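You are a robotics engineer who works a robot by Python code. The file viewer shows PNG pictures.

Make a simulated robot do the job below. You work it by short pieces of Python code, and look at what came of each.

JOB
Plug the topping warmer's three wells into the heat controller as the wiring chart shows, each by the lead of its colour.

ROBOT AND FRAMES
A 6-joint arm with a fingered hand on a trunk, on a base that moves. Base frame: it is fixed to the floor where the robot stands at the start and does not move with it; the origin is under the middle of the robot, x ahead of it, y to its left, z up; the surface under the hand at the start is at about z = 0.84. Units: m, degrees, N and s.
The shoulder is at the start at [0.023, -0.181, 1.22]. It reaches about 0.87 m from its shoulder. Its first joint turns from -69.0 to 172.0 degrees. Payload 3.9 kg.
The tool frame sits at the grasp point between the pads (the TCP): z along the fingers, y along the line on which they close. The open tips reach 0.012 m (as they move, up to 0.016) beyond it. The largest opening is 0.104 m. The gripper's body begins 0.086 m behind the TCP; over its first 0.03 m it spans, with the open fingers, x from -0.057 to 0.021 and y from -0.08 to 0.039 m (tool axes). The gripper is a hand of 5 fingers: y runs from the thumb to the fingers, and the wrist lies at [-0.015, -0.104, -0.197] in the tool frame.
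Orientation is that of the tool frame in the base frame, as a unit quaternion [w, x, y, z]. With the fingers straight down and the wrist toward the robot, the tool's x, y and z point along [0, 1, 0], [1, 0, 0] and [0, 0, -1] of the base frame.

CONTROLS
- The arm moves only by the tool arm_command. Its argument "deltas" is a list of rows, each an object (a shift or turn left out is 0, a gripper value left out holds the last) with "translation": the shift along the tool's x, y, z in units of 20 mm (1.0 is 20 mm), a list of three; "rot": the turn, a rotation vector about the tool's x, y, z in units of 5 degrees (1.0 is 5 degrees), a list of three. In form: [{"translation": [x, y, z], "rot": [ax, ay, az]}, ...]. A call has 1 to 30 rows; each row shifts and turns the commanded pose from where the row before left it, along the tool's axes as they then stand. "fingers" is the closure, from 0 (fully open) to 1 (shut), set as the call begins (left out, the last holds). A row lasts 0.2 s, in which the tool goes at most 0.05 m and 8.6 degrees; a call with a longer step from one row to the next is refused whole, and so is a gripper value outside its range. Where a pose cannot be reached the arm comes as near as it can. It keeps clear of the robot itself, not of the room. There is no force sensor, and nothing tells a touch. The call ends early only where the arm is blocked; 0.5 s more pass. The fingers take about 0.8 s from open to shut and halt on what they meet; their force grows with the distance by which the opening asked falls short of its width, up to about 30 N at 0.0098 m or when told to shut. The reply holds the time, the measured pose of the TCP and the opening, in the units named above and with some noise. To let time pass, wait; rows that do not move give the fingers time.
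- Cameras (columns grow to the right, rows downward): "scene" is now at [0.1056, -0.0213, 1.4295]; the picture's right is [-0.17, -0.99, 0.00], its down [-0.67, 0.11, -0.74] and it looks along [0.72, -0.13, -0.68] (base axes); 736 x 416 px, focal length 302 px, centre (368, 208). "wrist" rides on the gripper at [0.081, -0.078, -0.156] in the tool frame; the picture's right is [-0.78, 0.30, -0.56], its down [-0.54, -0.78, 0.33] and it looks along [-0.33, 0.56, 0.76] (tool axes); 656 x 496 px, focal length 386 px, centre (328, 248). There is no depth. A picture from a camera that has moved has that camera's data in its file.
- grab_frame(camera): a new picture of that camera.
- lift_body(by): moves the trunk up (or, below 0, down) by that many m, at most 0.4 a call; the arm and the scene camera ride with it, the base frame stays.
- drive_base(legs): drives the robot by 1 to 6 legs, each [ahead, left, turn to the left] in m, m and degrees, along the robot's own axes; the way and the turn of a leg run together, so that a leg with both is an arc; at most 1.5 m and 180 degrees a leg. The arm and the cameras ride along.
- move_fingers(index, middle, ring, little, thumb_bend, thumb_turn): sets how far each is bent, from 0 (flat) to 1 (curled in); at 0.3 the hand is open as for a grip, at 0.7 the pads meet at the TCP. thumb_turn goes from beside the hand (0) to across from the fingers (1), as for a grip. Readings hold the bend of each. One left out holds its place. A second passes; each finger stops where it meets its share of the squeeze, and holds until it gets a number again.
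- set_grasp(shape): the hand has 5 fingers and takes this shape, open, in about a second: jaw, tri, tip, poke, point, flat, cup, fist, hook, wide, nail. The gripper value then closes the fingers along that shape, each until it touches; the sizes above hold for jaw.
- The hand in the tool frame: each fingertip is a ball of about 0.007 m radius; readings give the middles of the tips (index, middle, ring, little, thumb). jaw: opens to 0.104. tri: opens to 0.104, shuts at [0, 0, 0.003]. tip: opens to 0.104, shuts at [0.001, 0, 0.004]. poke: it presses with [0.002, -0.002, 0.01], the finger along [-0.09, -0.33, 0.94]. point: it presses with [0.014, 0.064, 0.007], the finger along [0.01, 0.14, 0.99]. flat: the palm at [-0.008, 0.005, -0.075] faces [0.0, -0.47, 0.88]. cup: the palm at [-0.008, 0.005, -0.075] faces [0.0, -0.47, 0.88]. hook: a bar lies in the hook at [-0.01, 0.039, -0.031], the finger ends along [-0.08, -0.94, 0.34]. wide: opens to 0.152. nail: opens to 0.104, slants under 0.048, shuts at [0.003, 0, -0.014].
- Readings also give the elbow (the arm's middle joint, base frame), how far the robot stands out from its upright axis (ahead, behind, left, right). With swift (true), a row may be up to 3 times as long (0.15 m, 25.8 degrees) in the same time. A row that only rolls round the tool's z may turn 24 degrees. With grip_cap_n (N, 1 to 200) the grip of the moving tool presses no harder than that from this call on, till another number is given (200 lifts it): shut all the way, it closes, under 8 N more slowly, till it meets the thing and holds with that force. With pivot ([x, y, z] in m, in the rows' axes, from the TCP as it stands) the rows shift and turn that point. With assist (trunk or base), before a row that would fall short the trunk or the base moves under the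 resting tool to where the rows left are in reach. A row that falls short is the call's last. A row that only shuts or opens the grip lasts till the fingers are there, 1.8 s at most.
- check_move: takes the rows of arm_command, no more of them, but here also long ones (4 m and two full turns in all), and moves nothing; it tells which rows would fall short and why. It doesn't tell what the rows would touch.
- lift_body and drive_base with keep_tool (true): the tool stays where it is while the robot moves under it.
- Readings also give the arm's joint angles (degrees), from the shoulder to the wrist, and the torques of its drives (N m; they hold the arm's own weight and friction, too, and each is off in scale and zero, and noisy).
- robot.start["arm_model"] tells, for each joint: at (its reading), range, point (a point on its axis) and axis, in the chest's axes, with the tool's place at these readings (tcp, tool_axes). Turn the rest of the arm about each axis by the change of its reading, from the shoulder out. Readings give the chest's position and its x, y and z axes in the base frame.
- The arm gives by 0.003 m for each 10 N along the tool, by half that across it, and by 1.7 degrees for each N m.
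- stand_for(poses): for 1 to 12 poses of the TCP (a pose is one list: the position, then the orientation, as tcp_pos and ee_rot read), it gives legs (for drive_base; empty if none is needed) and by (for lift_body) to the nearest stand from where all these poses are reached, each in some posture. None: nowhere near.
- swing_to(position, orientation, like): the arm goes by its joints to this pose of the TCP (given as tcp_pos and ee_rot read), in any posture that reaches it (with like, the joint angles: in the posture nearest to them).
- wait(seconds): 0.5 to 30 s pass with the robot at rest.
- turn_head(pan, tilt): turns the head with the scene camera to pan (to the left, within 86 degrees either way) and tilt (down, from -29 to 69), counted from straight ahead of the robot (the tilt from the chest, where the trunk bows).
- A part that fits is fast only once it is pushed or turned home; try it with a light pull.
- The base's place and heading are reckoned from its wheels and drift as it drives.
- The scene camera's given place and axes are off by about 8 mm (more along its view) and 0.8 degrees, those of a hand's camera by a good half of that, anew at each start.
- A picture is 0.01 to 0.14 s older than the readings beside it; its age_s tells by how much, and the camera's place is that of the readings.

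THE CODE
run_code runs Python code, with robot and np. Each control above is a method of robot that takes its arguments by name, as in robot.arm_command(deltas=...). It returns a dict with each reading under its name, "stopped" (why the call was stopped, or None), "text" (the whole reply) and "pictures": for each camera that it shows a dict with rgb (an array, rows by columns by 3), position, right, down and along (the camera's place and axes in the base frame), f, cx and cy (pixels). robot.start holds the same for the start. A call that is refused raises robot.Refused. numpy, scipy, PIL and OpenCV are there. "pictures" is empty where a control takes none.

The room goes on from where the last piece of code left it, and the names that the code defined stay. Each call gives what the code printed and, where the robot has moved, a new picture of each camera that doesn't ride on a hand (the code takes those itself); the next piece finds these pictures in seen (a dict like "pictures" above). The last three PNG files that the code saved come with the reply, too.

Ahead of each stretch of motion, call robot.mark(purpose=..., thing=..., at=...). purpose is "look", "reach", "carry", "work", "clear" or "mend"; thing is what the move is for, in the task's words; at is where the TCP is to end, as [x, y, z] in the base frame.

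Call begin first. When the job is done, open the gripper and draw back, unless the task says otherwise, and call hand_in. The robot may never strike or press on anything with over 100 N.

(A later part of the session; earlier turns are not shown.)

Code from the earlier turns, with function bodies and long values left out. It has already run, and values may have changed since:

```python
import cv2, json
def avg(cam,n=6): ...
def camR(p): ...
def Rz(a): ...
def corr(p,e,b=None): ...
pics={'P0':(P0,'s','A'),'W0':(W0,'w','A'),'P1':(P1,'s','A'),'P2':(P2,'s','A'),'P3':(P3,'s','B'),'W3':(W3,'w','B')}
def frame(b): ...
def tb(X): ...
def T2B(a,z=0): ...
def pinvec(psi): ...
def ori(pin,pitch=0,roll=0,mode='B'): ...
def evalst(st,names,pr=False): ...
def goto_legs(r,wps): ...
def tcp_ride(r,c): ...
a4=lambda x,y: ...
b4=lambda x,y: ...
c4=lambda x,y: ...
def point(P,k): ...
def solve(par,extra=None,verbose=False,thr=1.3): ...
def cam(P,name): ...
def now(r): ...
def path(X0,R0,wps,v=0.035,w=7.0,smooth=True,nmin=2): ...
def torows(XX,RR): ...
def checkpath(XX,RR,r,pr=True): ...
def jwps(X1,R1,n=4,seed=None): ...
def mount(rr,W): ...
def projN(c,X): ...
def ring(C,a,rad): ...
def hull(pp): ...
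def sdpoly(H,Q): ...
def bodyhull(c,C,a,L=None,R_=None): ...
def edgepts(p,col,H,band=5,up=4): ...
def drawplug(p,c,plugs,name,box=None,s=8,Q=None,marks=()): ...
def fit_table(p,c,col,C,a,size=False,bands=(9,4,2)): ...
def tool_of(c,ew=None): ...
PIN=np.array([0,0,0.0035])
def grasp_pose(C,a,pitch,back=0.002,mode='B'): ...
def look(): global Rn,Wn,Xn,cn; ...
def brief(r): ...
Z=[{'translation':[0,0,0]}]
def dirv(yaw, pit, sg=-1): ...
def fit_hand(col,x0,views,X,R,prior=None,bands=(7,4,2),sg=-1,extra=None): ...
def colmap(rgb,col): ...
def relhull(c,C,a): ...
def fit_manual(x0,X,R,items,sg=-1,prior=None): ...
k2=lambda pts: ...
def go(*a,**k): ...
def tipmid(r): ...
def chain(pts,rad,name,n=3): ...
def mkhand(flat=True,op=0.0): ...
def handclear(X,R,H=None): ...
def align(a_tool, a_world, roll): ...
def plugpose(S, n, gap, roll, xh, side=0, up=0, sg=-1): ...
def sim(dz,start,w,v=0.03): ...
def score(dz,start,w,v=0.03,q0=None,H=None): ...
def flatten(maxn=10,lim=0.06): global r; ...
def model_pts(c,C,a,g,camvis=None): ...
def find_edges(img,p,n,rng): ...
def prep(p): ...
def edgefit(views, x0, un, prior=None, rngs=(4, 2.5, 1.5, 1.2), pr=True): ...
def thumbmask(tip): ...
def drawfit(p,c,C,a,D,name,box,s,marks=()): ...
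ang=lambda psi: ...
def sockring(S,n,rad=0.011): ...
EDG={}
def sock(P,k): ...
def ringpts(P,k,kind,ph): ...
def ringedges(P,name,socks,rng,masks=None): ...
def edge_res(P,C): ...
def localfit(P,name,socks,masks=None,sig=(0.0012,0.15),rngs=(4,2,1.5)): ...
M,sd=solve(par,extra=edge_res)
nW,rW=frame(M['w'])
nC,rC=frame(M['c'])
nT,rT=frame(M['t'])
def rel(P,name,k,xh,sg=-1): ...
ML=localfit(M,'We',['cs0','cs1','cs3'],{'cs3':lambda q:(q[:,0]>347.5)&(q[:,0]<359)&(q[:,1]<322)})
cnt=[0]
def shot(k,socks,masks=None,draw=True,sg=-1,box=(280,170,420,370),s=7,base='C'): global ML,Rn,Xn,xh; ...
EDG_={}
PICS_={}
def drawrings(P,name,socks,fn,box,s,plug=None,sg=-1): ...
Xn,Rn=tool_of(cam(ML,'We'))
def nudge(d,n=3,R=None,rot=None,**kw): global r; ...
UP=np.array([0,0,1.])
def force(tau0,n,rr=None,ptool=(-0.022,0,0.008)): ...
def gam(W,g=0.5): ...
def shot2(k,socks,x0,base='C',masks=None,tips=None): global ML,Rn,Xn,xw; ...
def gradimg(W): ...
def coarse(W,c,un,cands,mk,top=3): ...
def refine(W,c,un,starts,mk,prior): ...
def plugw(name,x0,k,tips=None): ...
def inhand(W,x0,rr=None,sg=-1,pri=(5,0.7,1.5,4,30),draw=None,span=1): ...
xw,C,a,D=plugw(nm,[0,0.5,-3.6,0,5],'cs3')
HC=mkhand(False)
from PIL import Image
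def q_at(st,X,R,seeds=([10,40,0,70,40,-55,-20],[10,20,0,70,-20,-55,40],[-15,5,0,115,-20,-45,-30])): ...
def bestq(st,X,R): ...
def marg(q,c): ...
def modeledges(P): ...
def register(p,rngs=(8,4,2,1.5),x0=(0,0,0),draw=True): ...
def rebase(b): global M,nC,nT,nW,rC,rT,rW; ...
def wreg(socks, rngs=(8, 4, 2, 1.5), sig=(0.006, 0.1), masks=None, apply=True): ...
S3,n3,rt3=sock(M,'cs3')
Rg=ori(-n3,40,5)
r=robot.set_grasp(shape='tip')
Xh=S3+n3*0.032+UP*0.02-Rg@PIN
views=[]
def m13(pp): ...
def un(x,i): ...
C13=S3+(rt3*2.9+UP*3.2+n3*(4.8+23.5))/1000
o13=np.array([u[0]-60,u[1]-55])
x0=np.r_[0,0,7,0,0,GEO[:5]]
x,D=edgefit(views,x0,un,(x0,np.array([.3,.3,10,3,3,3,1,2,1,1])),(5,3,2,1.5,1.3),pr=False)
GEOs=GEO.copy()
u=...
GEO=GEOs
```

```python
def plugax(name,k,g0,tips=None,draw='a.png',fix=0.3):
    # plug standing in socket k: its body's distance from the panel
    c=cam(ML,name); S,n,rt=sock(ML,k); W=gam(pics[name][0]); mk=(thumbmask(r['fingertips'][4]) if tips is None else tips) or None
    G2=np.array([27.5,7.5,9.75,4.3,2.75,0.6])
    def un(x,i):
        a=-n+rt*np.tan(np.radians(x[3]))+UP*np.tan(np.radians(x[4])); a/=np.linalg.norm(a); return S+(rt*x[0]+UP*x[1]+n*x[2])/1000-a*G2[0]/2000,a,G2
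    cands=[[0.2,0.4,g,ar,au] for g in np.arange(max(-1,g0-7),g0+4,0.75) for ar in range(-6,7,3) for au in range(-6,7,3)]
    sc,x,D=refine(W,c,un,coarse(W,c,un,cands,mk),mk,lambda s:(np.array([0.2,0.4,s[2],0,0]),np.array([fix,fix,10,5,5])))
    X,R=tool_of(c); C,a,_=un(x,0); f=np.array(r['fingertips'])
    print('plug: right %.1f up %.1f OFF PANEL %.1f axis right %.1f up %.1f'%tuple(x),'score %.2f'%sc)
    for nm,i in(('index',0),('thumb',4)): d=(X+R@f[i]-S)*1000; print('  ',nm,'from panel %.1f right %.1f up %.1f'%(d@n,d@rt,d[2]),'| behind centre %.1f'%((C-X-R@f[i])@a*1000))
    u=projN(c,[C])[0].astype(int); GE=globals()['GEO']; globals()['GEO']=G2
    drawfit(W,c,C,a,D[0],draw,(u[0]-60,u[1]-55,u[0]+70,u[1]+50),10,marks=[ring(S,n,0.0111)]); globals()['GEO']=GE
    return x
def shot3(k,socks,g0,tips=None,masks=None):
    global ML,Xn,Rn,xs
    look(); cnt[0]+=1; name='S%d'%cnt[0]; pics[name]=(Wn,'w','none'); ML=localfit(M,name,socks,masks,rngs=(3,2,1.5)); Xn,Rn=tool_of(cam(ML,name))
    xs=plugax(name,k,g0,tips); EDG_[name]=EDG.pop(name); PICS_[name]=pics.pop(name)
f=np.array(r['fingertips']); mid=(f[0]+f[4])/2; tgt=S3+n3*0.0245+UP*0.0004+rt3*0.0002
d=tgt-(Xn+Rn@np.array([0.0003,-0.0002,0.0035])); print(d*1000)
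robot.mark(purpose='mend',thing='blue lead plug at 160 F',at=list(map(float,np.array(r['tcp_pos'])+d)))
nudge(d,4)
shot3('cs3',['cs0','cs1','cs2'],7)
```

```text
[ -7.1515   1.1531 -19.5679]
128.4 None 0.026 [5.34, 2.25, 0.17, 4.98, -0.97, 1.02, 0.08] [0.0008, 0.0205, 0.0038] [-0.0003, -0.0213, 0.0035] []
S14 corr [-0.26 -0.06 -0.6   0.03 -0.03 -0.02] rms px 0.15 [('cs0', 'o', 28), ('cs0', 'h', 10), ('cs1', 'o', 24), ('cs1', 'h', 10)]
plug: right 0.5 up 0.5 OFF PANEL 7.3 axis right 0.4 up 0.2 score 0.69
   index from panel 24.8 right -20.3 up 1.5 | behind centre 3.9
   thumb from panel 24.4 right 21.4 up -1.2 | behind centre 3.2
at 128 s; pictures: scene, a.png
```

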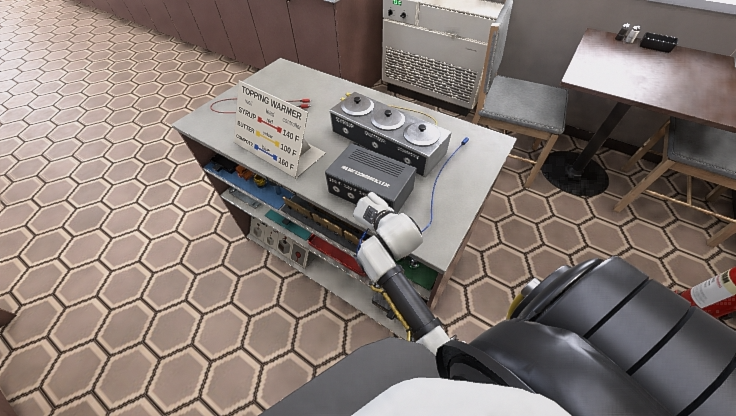

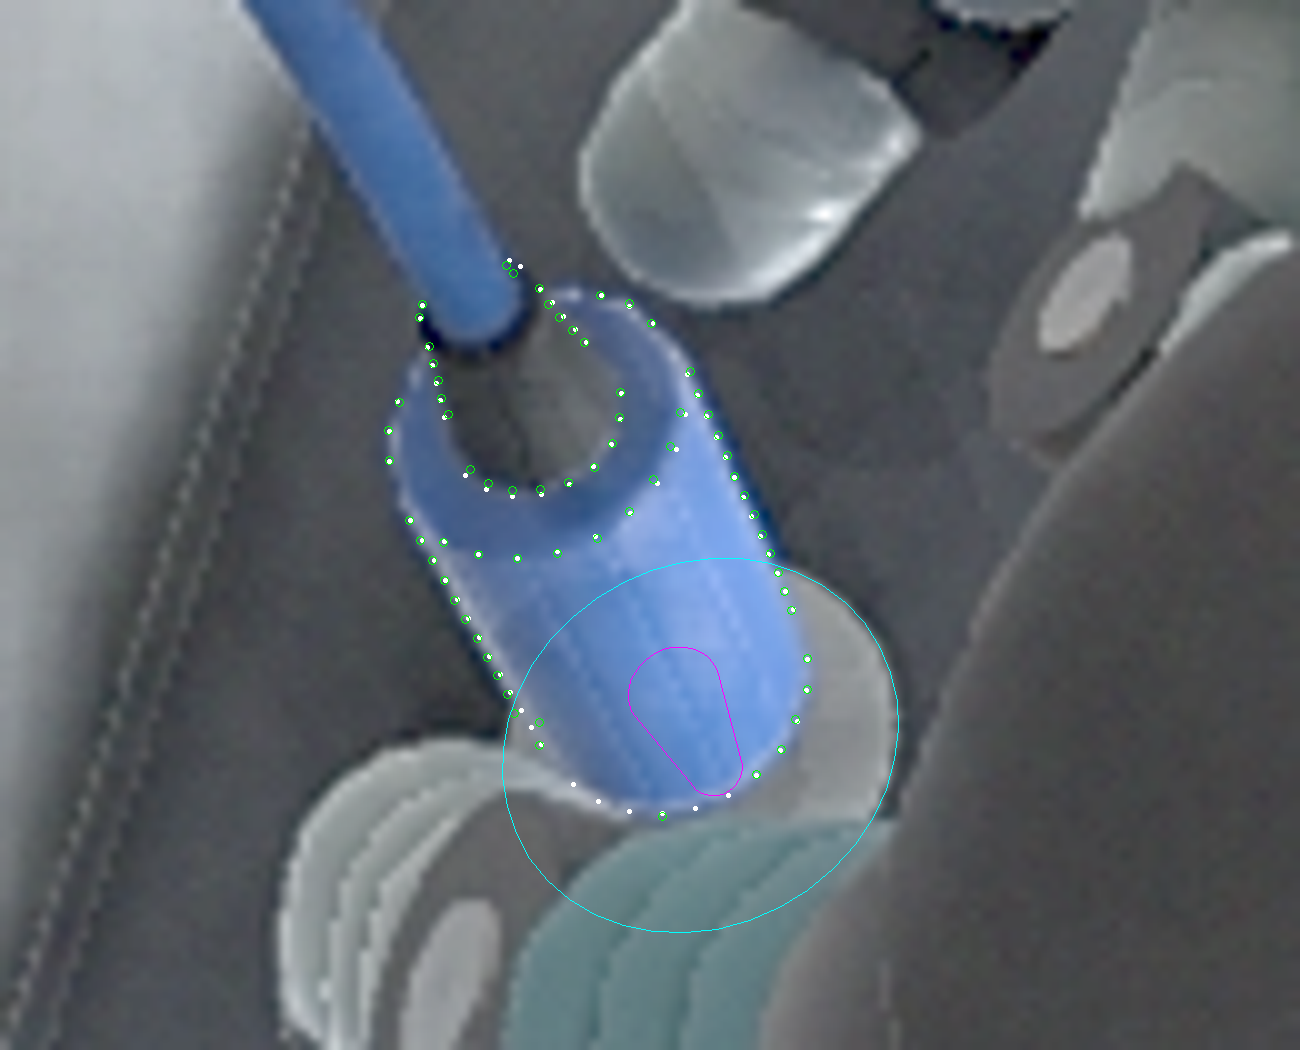

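```python
tau0=np.array(r['joint torques'])
r=robot.arm_command(deltas=[Z],fingers=1.0); brief(r); print(r['fingertips'])
shot3('cs3',['cs0','cs1','cs2'],7); force(tau0,n3)
```

```text
Traceback (most recent call last):
  File "code98", line 3, in <module>
    r=robot.arm_command(deltas=[Z],fingers=1.0); brief(r); print(r['fingertips'])
Refused: a row must be an object with the names that the interface gives
at 128 s; pictures: none, as the robot has not moved
```

```python
print(repr(Z)[:200])
ZR={'translation':[0.0,0.0,0.0]}
r=robot.arm_command(deltas=[ZR],fingers=1.0); brief(r); print(r['fingertips'])
shot3('cs3',['cs0','cs1','cs2'],7); force(tau0,n3)
```

```text
[{'translation': [0, 0, 0]}]
{'stopped': None, 'time_s': 130.3, 'tcp_pos': [0.9821, 0.0489, 0.8842], 'ee_rot': [0.002, 0.931, -0.118, -0.344], 'opening': 0.0068, 'bend': [0.66, 0.99, 1.0, 1.0, 0.66, 1.0], 'joint angles': [-8.0, 3.5, 0.0, 105.5, -11.4, -42.9, -32.9], 'joint torques': [5.0, 0.99, 0.08, 5.59, -0.88, 0.86, 0.06], 'chest position': [1.528, 0.2235, 1.3417]}
!! ["joints allow a turn about the tool's z of: [10.0, -150.0]"]
[[0.0012, 0.0115, 0.0039], [-0.0078, -0.0025, -0.0558], [-0.0243, -0.0067, -0.0646], [-0.036, -0.0075, -0.0692], [0.0004, -0.0109, 0.0023]]
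S15 corr [-0.11 -0.18 -0.63  0.01 -0.02  0.  ] rms px 0.13 [('cs0', 'o', 28), ('cs0', 'h', 10), ('cs1', 'o', 28), ('cs1', 'h', 10), ('cs2', 'o', 8)]
plug: right 0.1 up 0.3 OFF PANEL 6.1 axis right 2.0 up 0.9 score 0.58
   index from panel 25.0 right -11.2 up 0.6 | behind centre 5.5
   thumb from panel 25.6 right 11.2 up 0.4 | behind centre 5.3
hand pushes: in -3.6 right 1.8 up 1.9 N sd [1.6 1.  1. ]
at 130 s; pictures: scene, a.png
```

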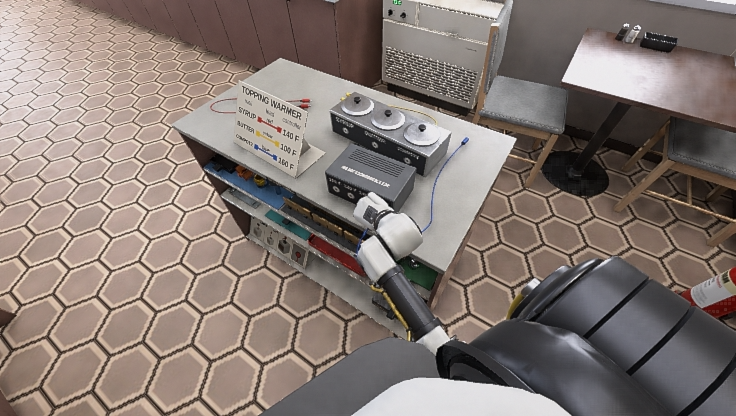

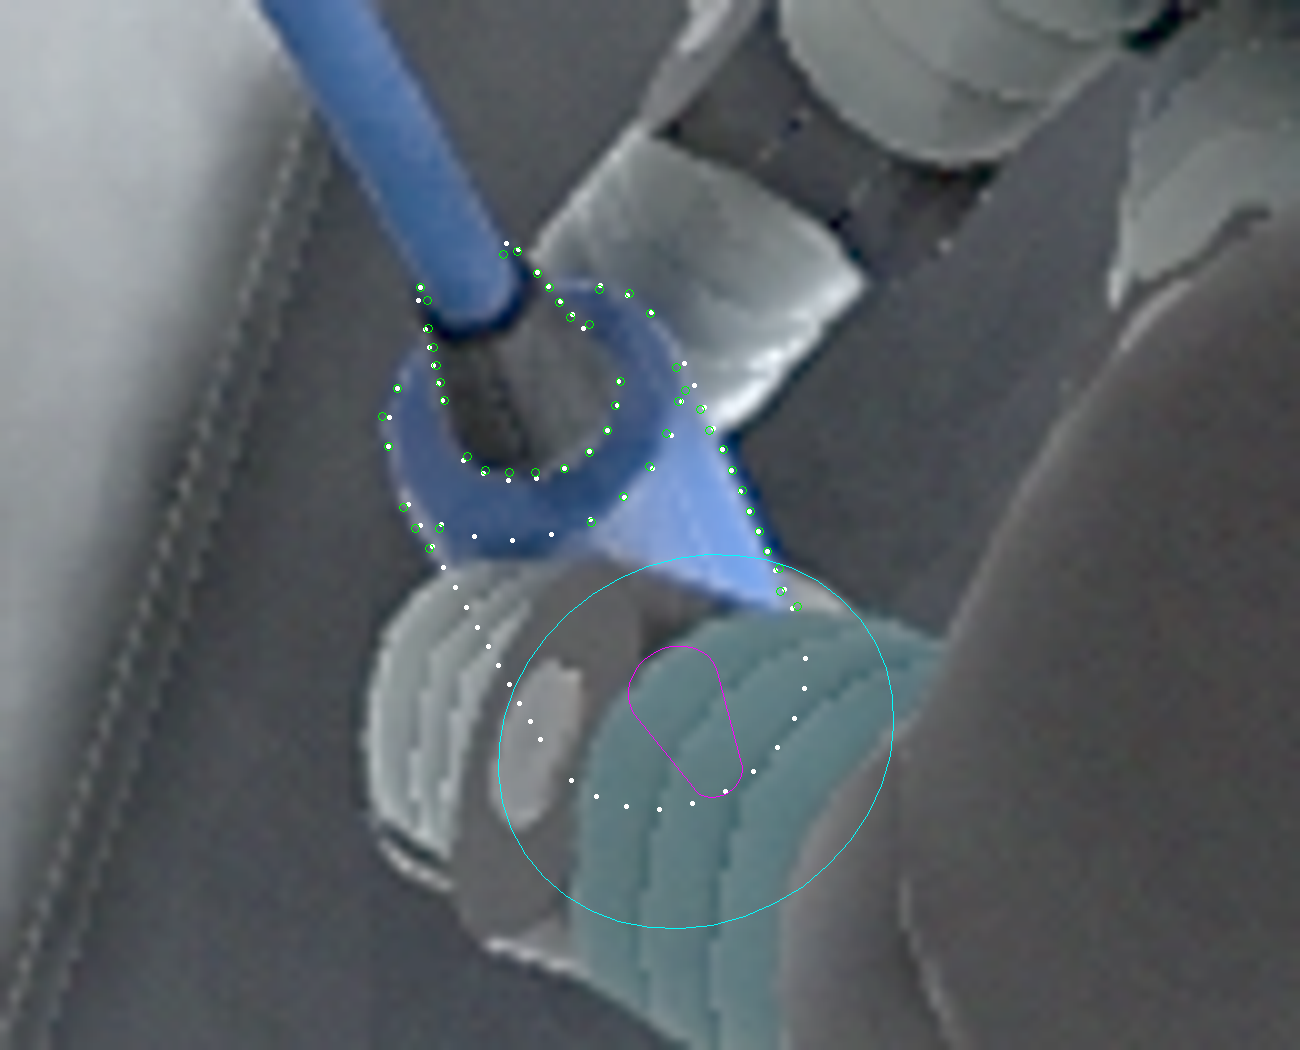

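```python
robot.mark(purpose='work',thing='blue lead plug into 160 F',at=list(map(float,np.array(r['tcp_pos'])-n3*0.008)))
nudge(-n3*0.008,6)
shot3('cs3',['cs0','cs1'],4); force(tau0,n3,ptool=(0,0,0.004))
```

```text
131.8 None 0.0069 [6.59, 6.46, 0.1, 5.13, -2.32, 1.09, -0.17] [0.0012, 0.0115, 0.0039] [0.0023, -0.0109, 0.0027] []
S16 corr [ 1.84  0.38 -0.07 -0.08  0.08  0.03] rms px 0.12 [('cs0', 'o', 28), ('cs0', 'h', 10), ('cs1', 'o', 28), ('cs1', 'h', 10)]
plug: right 0.6 up 0.8 OFF PANEL 10.3 axis right -4.2 up -5.0 score 0.44
   index from panel 21.7 right -12.3 up 1.0 | behind centre -3.3
   thumb from panel 23.5 right 10.1 up -0.8 | behind centre -0.1
hand pushes: in 8.0 right 2.1 up 0.6 N sd [1.4 1.  1. ]
at 132 s; pictures: scene, a.png
```

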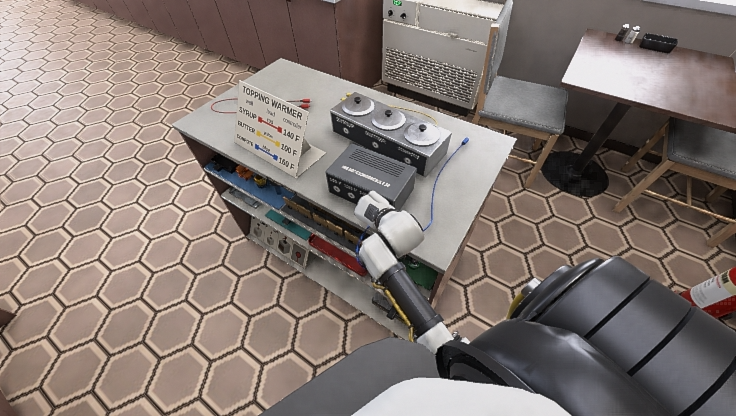

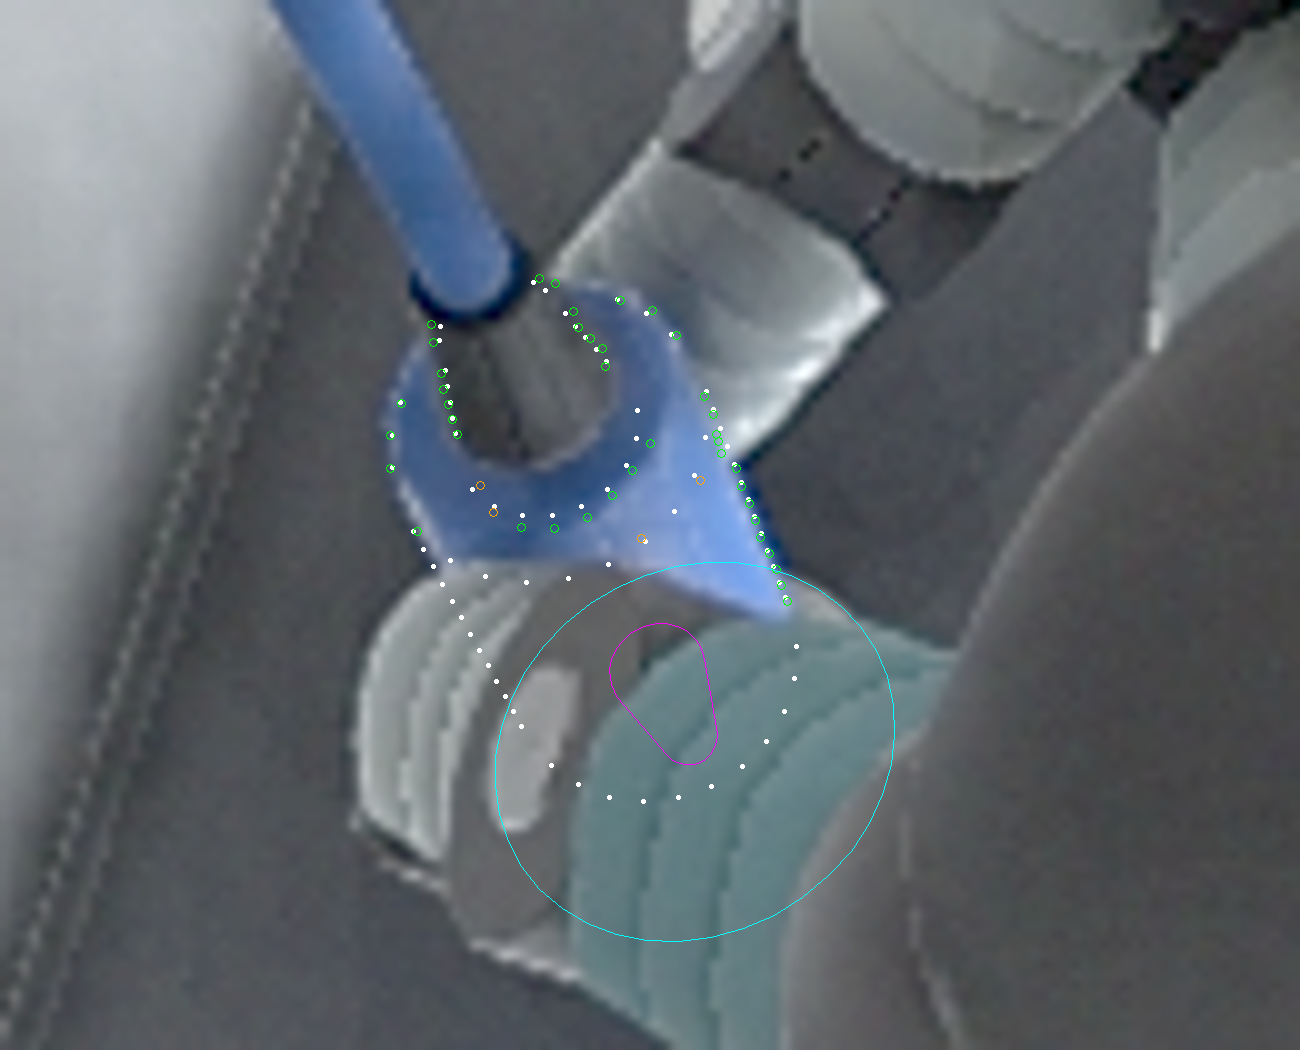

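```python
print(r['tcp_pos'],r['ee_rot'])
def refit(name,k,socks,g0,tips=None):
    global ML
    pics[name]=PICS_[name]; ML=localfit(M,name,socks,rngs=(3,2,1.5)); c=cam(ML,name); S,n,rt=sock(ML,k); W=gam(pics[name][0]); mk=tips
    G2=np.array([27.5,7.5,9.75,4.3,2.75,0.6])
    def un(x,i):
        a=-n+rt*np.tan(np.radians(x[3]))+UP*np.tan(np.radians(x[4])); a/=np.linalg.norm(a); return S+(rt*x[0]+UP*x[1]+n*x[2])/1000-a*G2[0]/2000,a,G2
    for g in g0:
        cands=[[0.2,0.4,g,ar,au] for ar in np.arange(-6,6.1,1) for au in np.arange(-6,6.1,1)]
        sc,x,D=refine(W,c,un,coarse(W,c,un,cands,mk,2),mk,lambda s:(np.array([0.2,0.4,s[2],0,0]),np.array([.2,.2,10,5,5]))); print(g,x.round(1),round(sc,2))
    pics.pop(name); EDG.pop(name)
refit('S16','cs3',['cs0','cs1'],[1,3,5,7],thumbmask(r['fingertips'][4]))
refit('S15','cs3',['cs0','cs1'],[5,7],thumbmask([0.0004,-0.0109,0.0023]))
A=PICS_['S15'][0]['rgb']; B=PICS_['S16'][0]['rgb']
Image.fromarray(np.hstack([A[60:400,200:460],B[60:400,200:460]])).resize((1560,1020),Image.BICUBIC).save('a.png')
```

```text
[0.9785, 0.0481, 0.8845] [0.004, 0.932, -0.12, -0.342]
S16 corr [ 1.84  0.38 -0.07 -0.08  0.08  0.03] rms px 0.12 [('cs0', 'o', 28), ('cs0', 'h', 10), ('cs1', 'o', 28), ('cs1', 'h', 10)]
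1 [ 0.   0.6  8.2 -5.2 -4.3] 0.52
3 [0.1 0.4 5.5 3.9 0.9] 0.59
5 [0.1 0.5 5.5 4.  1.2] 0.57
7 [0.1 0.5 5.5 4.  1.2] 0.56
S15 corr [-0.03 -0.26 -0.31  0.   -0.03 -0.02] rms px 0.11 [('cs0', 'o', 28), ('cs0', 'h', 10), ('cs1', 'o', 28), ('cs1', 'h', 10)]
5 [0.2 0.4 5.5 3.2 1.6] 0.56
7 [0.2 0.4 5.6 3.2 1.6] 0.56
at 132 s; pictures: a.png
```

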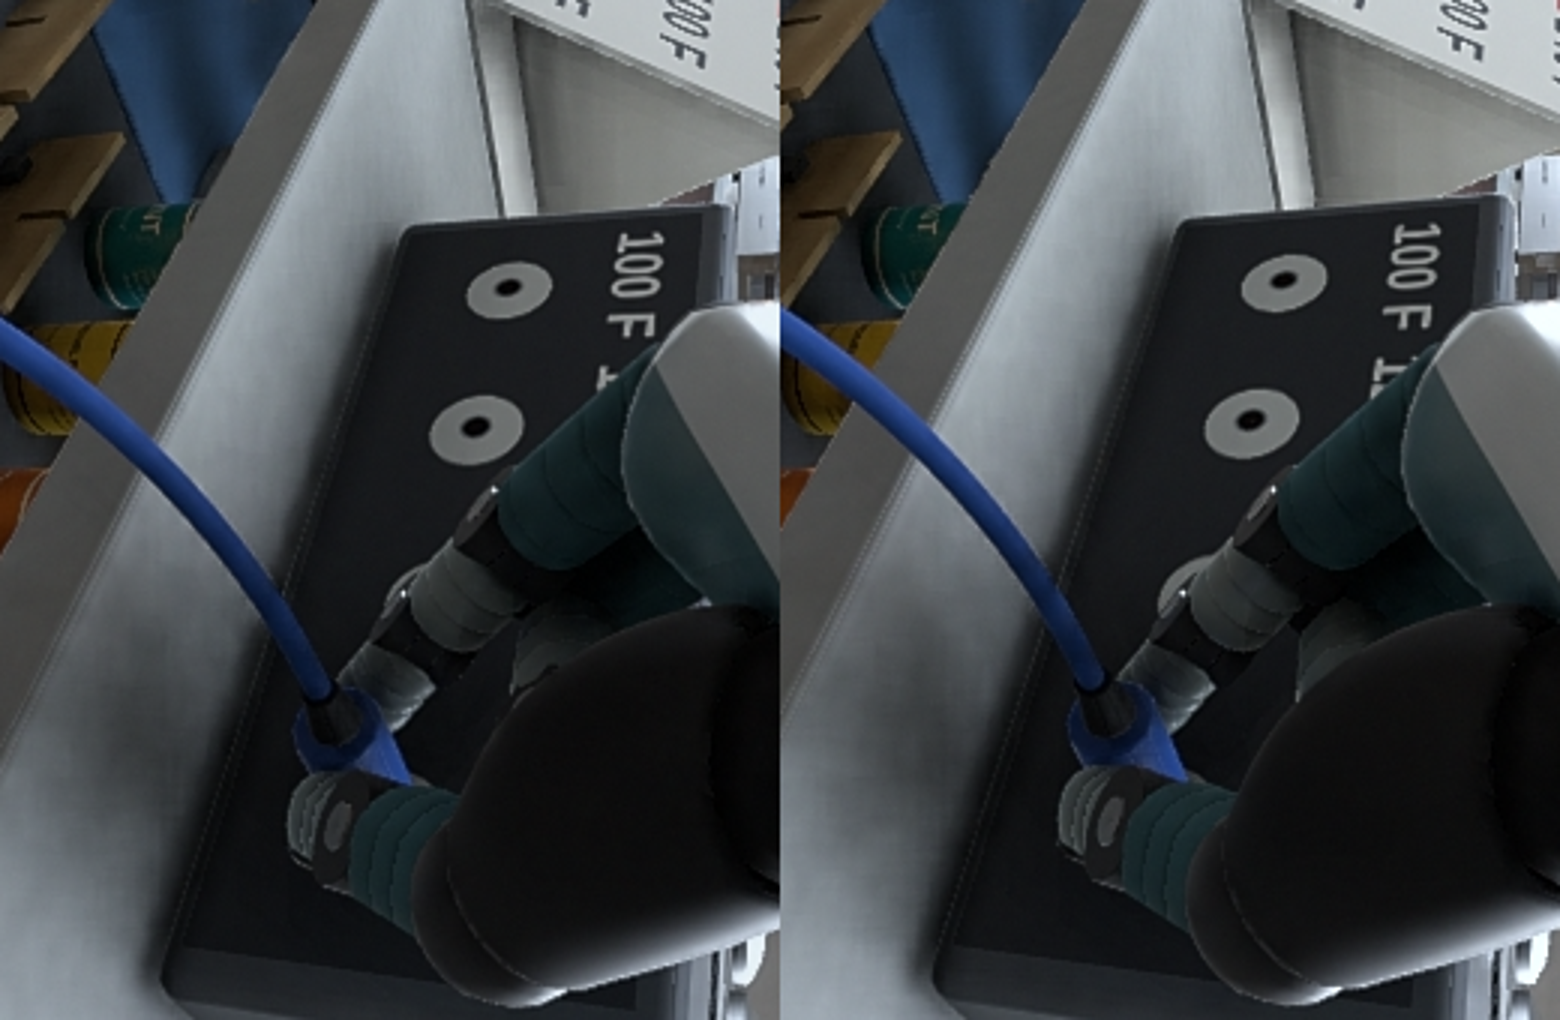

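```python
def plugax(name,k,g0,tips=None,draw='a.png',fix=0.2):
    c=cam(ML,name); S,n,rt=sock(ML,k); W=gam(pics[name][0]); mk=(thumbmask(r['fingertips'][4]) if tips is None else tips) or None
    G2=np.array([27.5,7.5,9.75,4.3,2.75,0.6])
    def un(x,i):
        a=-n+rt*np.tan(np.radians(x[3]))+UP*np.tan(np.radians(x[4])); a/=np.linalg.norm(a); return S+(rt*x[0]+UP*x[1]+n*x[2])/1000-a*G2[0]/2000,a,G2
    st=[]
    for g in (-1,1.5,4,6.5,9):
        st+=coarse(W,c,un,[[0.2,0.4,g,ar,au] for ar in np.arange(-8,8.1,1.33) for au in np.arange(-8,8.1,1.33)],mk,1)
    sc,x,D=refine(W,c,un,st,mk,lambda s:(np.array([0.2,0.4,s[2],0,0]),np.array([fix,fix,10,5,5])))
    X,R=tool_of(c); C,a,_=un(x,0); f=np.array(r['fingertips'])
    print('plug: right %.1f up %.1f OFF PANEL %.1f axis right %.1f up %.1f'%tuple(x),'score %.2f'%sc)
    for nm,i in(('index',0),('thumb',4)): d=(X+R@f[i]-S)*1000; print('  ',nm,'from panel %.1f right %.1f up %.1f'%(d@n,d@rt,d[2]),'| behind centre %.1f'%((C-X-R@f[i])@a*1000))
    u=projN(c,[C])[0].astype(int); GE=globals()['GEO']; globals()['GEO']=G2
    drawfit(W,c,C,a,D[0],draw,(u[0]-60,u[1]-55,u[0]+70,u[1]+50),8,marks=[ring(S,n,0.0111)]); globals()['GEO']=GE
    return x
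for i in range(2):
    nudge(-n3*0.003,2); print(r['tcp_pos'])
    shot3('cs3',['cs0','cs1'],4); force(tau0,n3,ptool=(0,0,0.004))
    if xs[2]<2.5: break
```

```text
132.7 None 0.0068 [7.36, 6.64, 0.25, 4.98, -2.41, 1.14, -0.16] [0.0012, 0.0115, 0.0039] [0.0023, -0.0109, 0.0027] []
[0.9765, 0.048, 0.8848]
S17 corr [-0.43  0.07  0.16 -0.06 -0.    0.07] rms px 0.12 [('cs0', 'o', 28), ('cs0', 'h', 10), ('cs1', 'o', 28), ('cs1', 'h', 10)]
plug: right 0.2 up 0.4 OFF PANEL 2.2 axis right 4.5 up -0.3 score 0.64
   index from panel 17.9 right -12.3 up 1.5 | behind centre 2.9
   thumb from panel 19.7 right 10.0 up -0.2 | behind centre 2.9
hand pushes: in 9.0 right 1.7 up 0.3 N sd [1.4 1.  1. ]
at 133 s; pictures: scene, a.png
```

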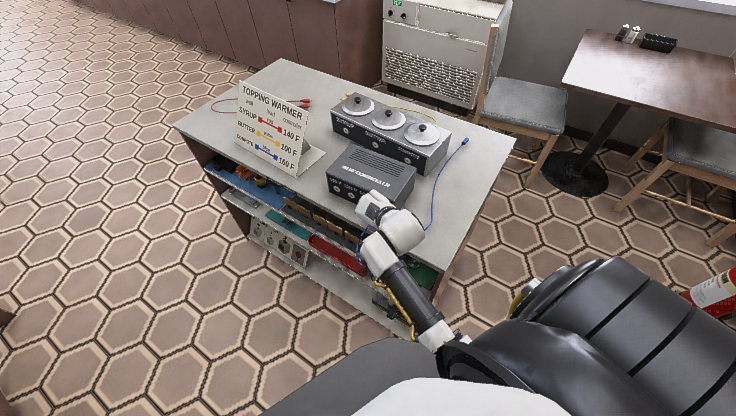

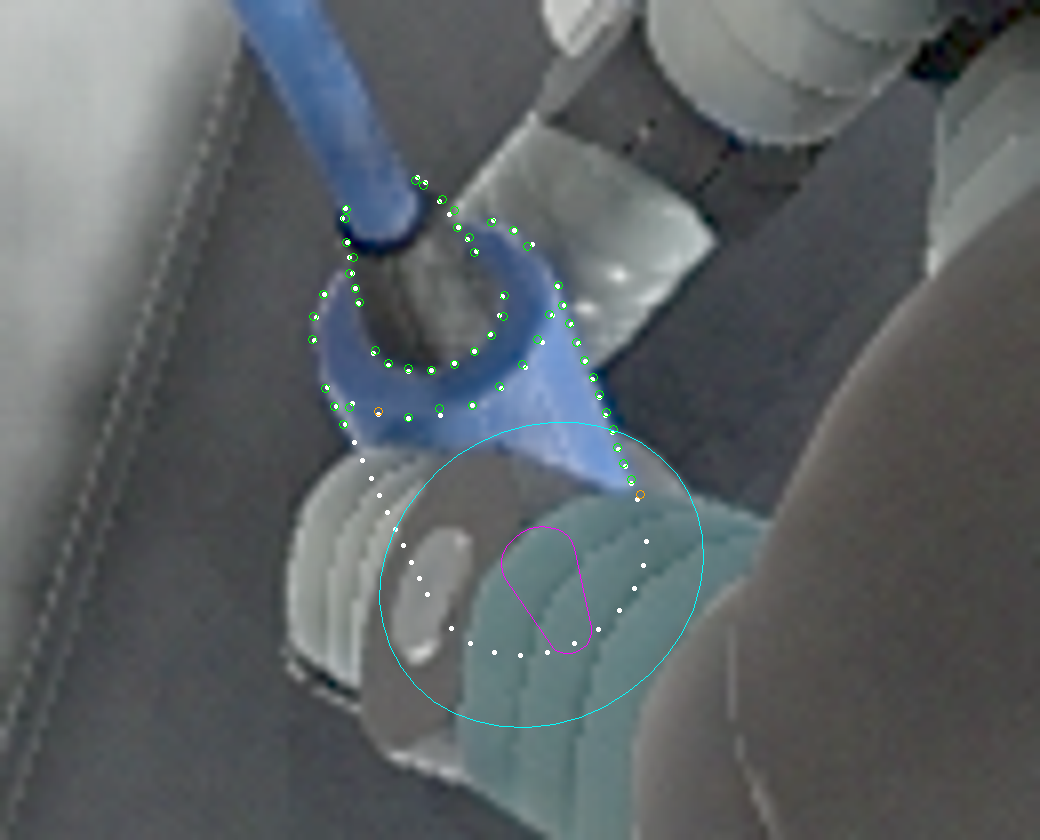

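```python
nudge(-n3*0.005+rt3*0.0006,3); print(r['tcp_pos'])
shot3('cs3',['cs0','cs1'],1); force(tau0,n3,ptool=(0,0,0.004))
```

```text
133.5 None 0.0069 [7.16, 8.98, 0.3, 5.31, -3.45, 0.97, -0.35] [0.0012, 0.0115, 0.0039] [0.0023, -0.0109, 0.0027] []
[0.9758, 0.0502, 0.8843]
S18 corr [-0.1  -0.62  0.31 -0.03 -0.02 -0.02] rms px 0.11 [('cs0', 'o', 28), ('cs0', 'h', 10), ('cs1', 'o', 28), ('cs1', 'h', 10)]
plug: right 0.2 up 0.4 OFF PANEL 0.6 axis right 4.6 up 0.6 score 0.69
   index from panel 16.4 right -12.1 up 1.4 | behind centre 3.0
   thumb from panel 18.2 right 10.2 up -0.4 | behind centre 3.0
hand pushes: in 12.6 right 5.5 up 2.3 N sd [1.4 1.  1. ]
at 133 s; pictures: scene, a.png
```

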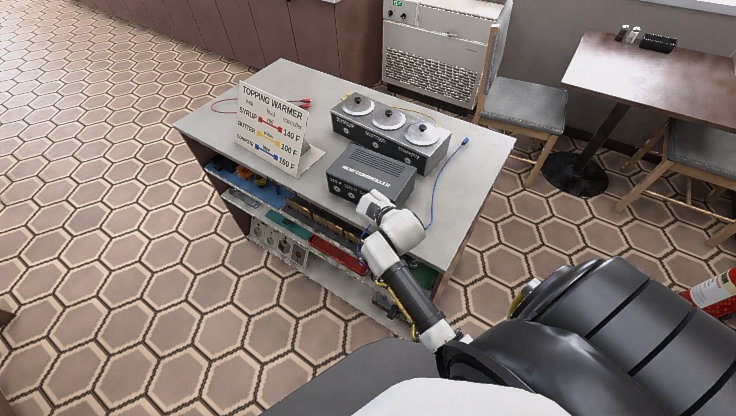

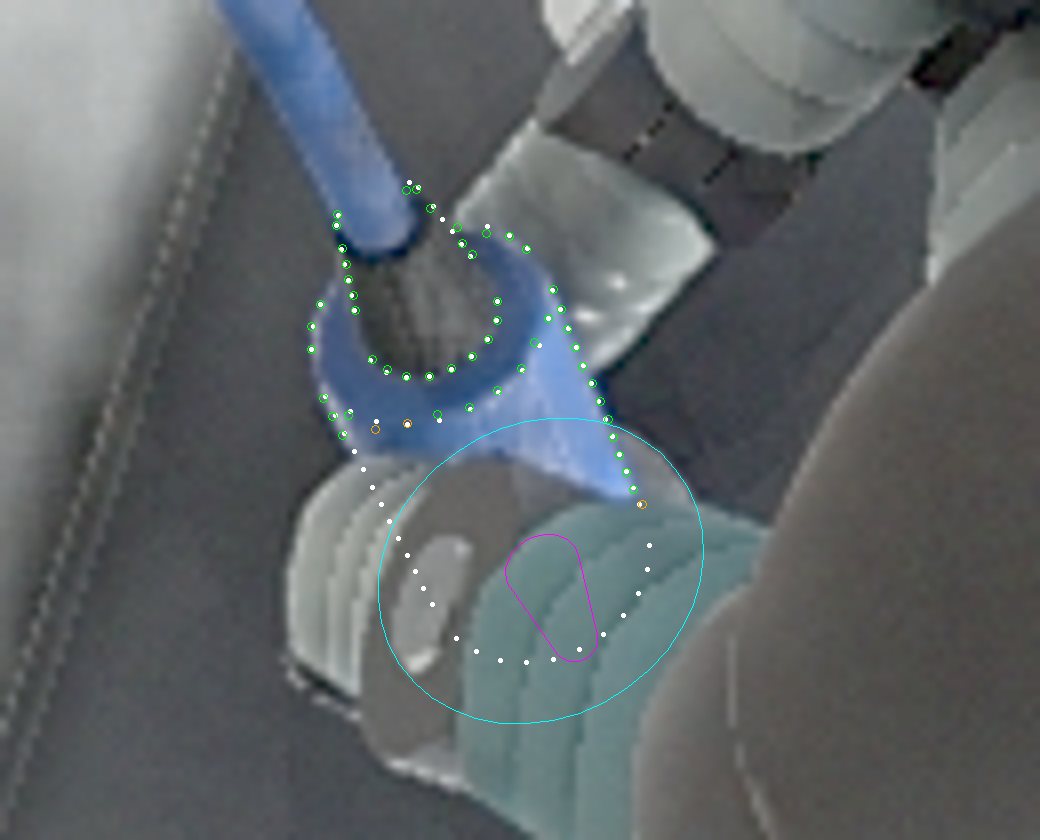

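```python
nudge(-n3*0.003,2); print(r['tcp_pos'])
shot3('cs3',['cs0','cs1'],1); force(tau0,n3,ptool=(0,0,0.004))
```

```text
134.1 None 0.0073 [8.78, 10.13, 0.09, 4.61, -3.58, 1.37, -0.39] [0.0012, 0.0115, 0.0039] [0.0021, -0.0125, 0.0014] []
[0.9729, 0.0509, 0.8837]
S19 corr [ 0.53 -0.14  0.88 -0.12  0.02  0.02] rms px 0.11 [('cs0', 'o', 28), ('cs0', 'h', 10), ('cs1', 'o', 28), ('cs1', 'h', 10)]
plug: right 0.2 up 0.3 OFF PANEL 1.0 axis right 3.8 up 0.9 score 0.61
   index from panel 15.9 right -11.7 up 1.5 | behind centre 1.9
   thumb from panel 18.4 right 12.3 up 0.7 | behind centre 2.8
hand pushes: in 17.8 right 1.8 up -0.4 N sd [1.4 1.  1. ]
at 134 s; pictures: scene, a.png
```

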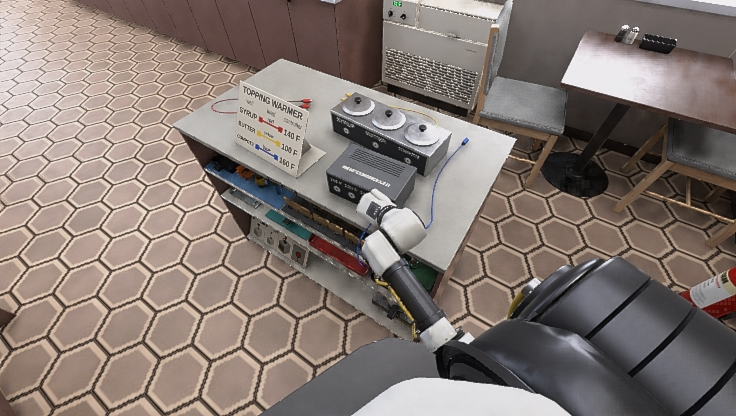

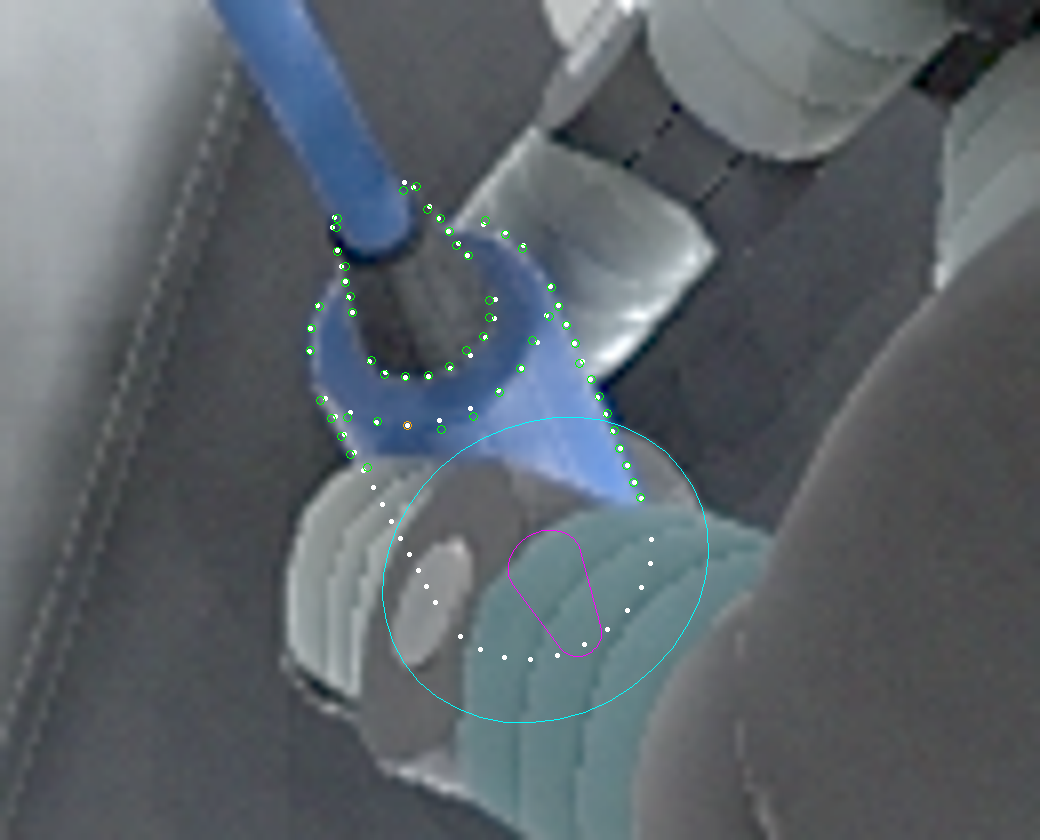

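```python
robot.mark(purpose='work',thing='blue lead plug in 160 F, light pull',at=list(map(float,np.array(r['tcp_pos'])+n3*0.004)))
nudge(n3*0.013,5); print(r['tcp_pos'])
shot3('cs3',['cs0','cs1'],1); force(tau0,n3,ptool=(0,0,0.004))
```

```text
135.4 None 0.0072 [4.58, 0.67, 0.1, 5.08, -0.62, 0.63, 0.13] [0.0012, 0.0115, 0.0039] [0.0009, -0.011, 0.0027] []
[0.9764, 0.0501, 0.883]
S20 corr [ 0.82  1.61  0.31 -0.2   0.09  0.07] rms px 0.12 [('cs0', 'o', 28), ('cs0', 'h', 10), ('cs1', 'o', 28), ('cs1', 'h', 10)]
plug: right 0.2 up 0.4 OFF PANEL -0.0 axis right 3.5 up 2.1 score 0.60
   index from panel 18.4 right -11.2 up 0.9 | behind centre 5.4
   thumb from panel 19.1 right 11.3 up -0.0 | behind centre 4.7
hand pushes: in -4.2 right 1.9 up 0.9 N sd [1.4 1.  1. ]
at 135 s; pictures: scene, a.png
```

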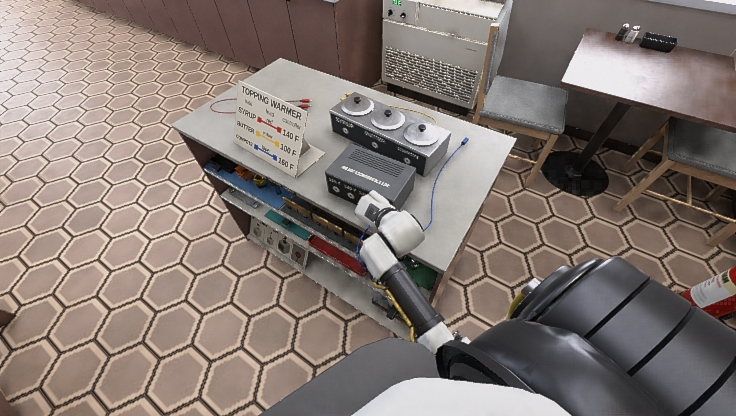

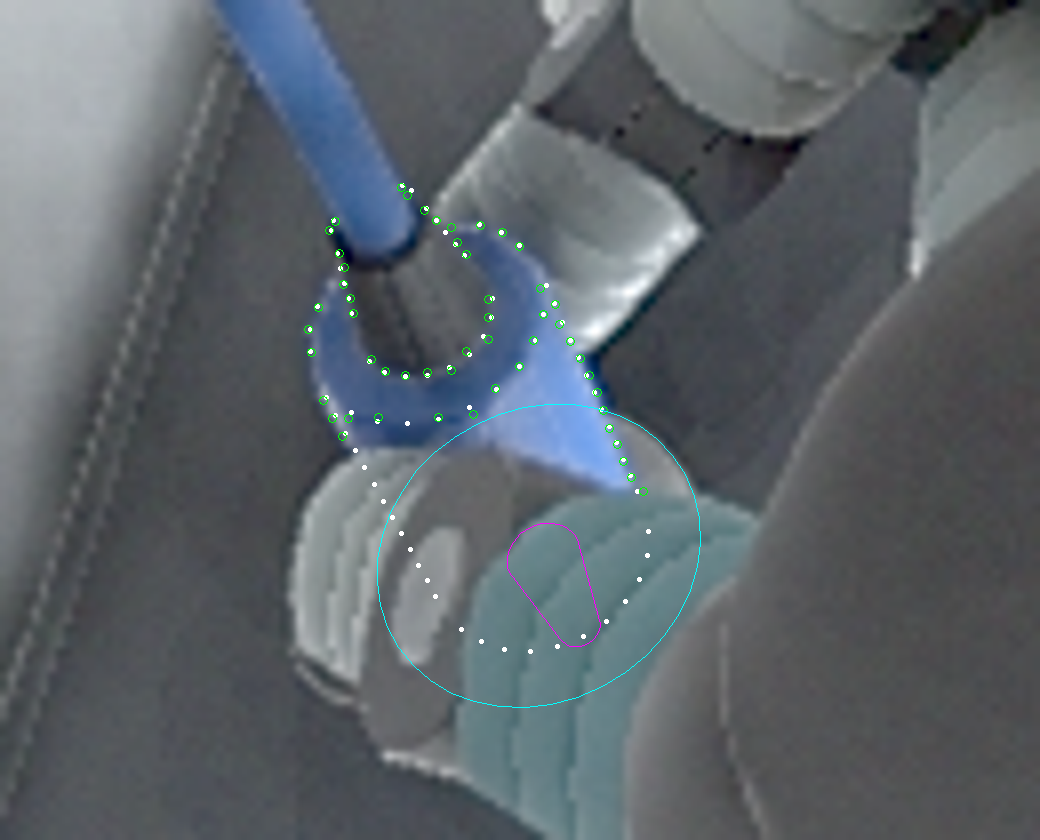

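```python
Sw2,nw,rtw=sock(M,'ws2')
for pitch in(0,3,6,9):
    for roll in(18,23,28,33):
        R=ori(-nw,pitch,roll); o=[]
        for back in(0.029,0.016):
            h=handclear(Sw2+nw*back-R@PIN,R); o.append({k:(v[0][:4],v[1]) for k,v in h.items() if v[1]<9})
        print(pitch,roll,o)
```

```text
0 18 [{'little': ('warm', 1), 'ring': ('warm', -6)}, {'little': ('warm', 1), 'middle': ('warm', -2), 'ring': ('warm', -6), 'thumb': ('warm', 1)}]
0 23 [{'little': ('warm', 6), 'ring': ('warm', 2)}, {'little': ('lids', 2), 'middle': ('warm', 3), 'ring': ('warm', 2), 'thumb': ('warm', 1)}]
0 28 [{'ring': ('warm', 8)}, {'little': ('lids', 3), 'ring': ('warm', 8), 'thumb': ('warm', 1)}]
0 33 [{}, {'little': ('lids', 4), 'thumb': ('warm', 1)}]
3 18 [{'little': ('warm', 3), 'ring': ('warm', -4), 'thumb': ('ctrl', 7)}, {'little': ('warm', 3), 'middle': ('warm', -1), 'ring': ('warm', -4), 'thumb': ('warm', 4)}]
3 23 [{'little': ('warm', 8), 'ring': ('warm', 3), 'thumb': ('ctrl', 6)}, {'little': ('lids', 6), 'middle': ('warm', 4), 'ring': ('warm', 3), 'thumb': ('warm', 4)}]
3 28 [{'thumb': ('ctrl', 7)}, {'little': ('lids', 6), 'thumb': ('warm', 4)}]
3 33 [{'thumb': ('ctrl', 8)}, {'little': ('lids', 6), 'thumb': ('warm', 4)}]
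6 18 [{'little': ('warm', 6), 'ring': ('warm', -2), 'thumb': ('ctrl', 3)}, {'little': ('warm', 6), 'middle': ('warm', 0), 'ring': ('warm', -2), 'thumb': ('warm', 6)}]
6 23 [{'ring': ('warm', 5), 'thumb': ('ctrl', 3)}, {'middle': ('warm', 5), 'ring': ('warm', 5), 'thumb': ('warm', 6)}]
6 28 [{'thumb': ('ctrl', 3)}, {'thumb': ('warm', 6)}]
6 33 [{'thumb': ('ctrl', 4)}, {'thumb': ('warm', 6)}]
9 18 [{'little': ('warm', 8), 'ring': ('warm', -1), 'thumb': ('ctrl', -1)}, {'little': ('warm', 8), 'middle': ('warm', 2), 'ring': ('warm', -1), 'thumb': ('warm', 7)}]
9 23 [{'ring': ('warm', 6), 'thumb': ('ctrl', -1)}, {'middle': ('warm', 6), 'ring': ('warm', 6), 'thumb': ('warm', 7)}]
9 28 [{'thumb': ('ctrl', -1)}, {'thumb': ('warm', 7)}]
9 33 [{'thumb': ('ctrl', 1)}, {'thumb': ('warm', 7)}]
at 135 s; pictures: none, as the robot has not moved
```

```python
Ps=avg('scene',6); cs_=corr(Ps,M['es'])
C0=T2B((0.41,0.485),M['z'][0]+0.0071); u=projN(cs_,[C0])[0]; print(u)
Cb1,ab1,Q=fit_table(Ps,cs_,'b',C0,pinvec(12),bands=(6,3,1.5)); print(tb(Cb1)); drawplug(Ps,cs_,[(Cb1,ab1)],'a.png',box=(int(u[0])-60,int(u[1])-30,int(u[0])+40,int(u[1])+50),s=10,Q=Q)
Rw=ori(-nw,4,29); Xp,Rp=grasp_pose(Cb1,ab1,4,0.003)
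TT=[(Xp,Rp),(Xp+UP*0.06,Rp),(Sw2+nw*0.03+rtw*0.17-Rw@PIN,Rw),(Sw2+nw*0.016-Rw@PIN,Rw)]
out=[]
cands=[(0.557+0.32*np.sin(np.radians(a)),-0.32*np.cos(np.radians(a))) for a in(30,40,50,60,70,80,90)]+[(0.877,d) for d in(0.06,)]
for a,d in cands:
    for h in range(70,111,5):
        for dz in(0.12,0.06):
            out.append((round(float(min(marg(*bestq((a,d,h,dz),X,R)) for X,R in TT)),2),round(float(a),3),round(float(d),3),h,dz))
out.sort(reverse=True); print(out[:8]); print([o for o in out if o[4]==0.12][:6])
for o in (out[0],[o for o in out if o[4]==0.12][0]): print(o,[q_at(o[1:],X,R) for X,R in TT])
```

```text
[464.9314 140.0103]
plug [0.5673 0.2395 0.8493] psi 2.3 L 0.0280 R 0.0071 med 0.09 38
[0.4125 0.4776]
[(1.2, 0.834, -0.16, 80, 0.06), (1.14, 0.858, -0.109, 85, 0.06), (1.03, 0.834, -0.16, 75, 0.06), (0.88, 0.802, -0.206, 75, 0.06), (0.85, 0.834, -0.16, 75, 0.12), (0.77, 0.858, -0.109, 85, 0.12), (0.77, 0.834, -0.16, 85, 0.06), (0.72, 0.872, -0.056, 95, 0.12)]
[(0.85, 0.834, -0.16, 75, 0.12), (0.77, 0.858, -0.109, 85, 0.12), (0.72, 0.872, -0.056, 95, 0.12), (0.68, 0.834, -0.16, 80, 0.12), (0.59, 0.858, -0.109, 80, 0.12), (0.55, 0.872, -0.056, 90, 0.12)]
(1.2, 0.834, -0.16, 80, 0.06) [([28, 42, 0, 62, 51, -59, -31], 0.109), ([27, 46, 0, 71, 52, -66, -24], 0.145), ([-22, 27, 0, 120, 3, -28, 19], 0.109), ([12, 14, 0, 94, 16, -37, -6], 0.045)]
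(0.85, 0.834, -0.16, 75, 0.12) [([43, 30, 0, 38, 46, -52, -47], 0.109), ([37, 34, 0, 56, 45, -62, -36], 0.145), ([-15, 15, 0, 111, 18, -26, -8], 0.109), ([16, 7, 0, 81, 22, -30, -21], 0.045)]
at 135 s; pictures: a.png
```

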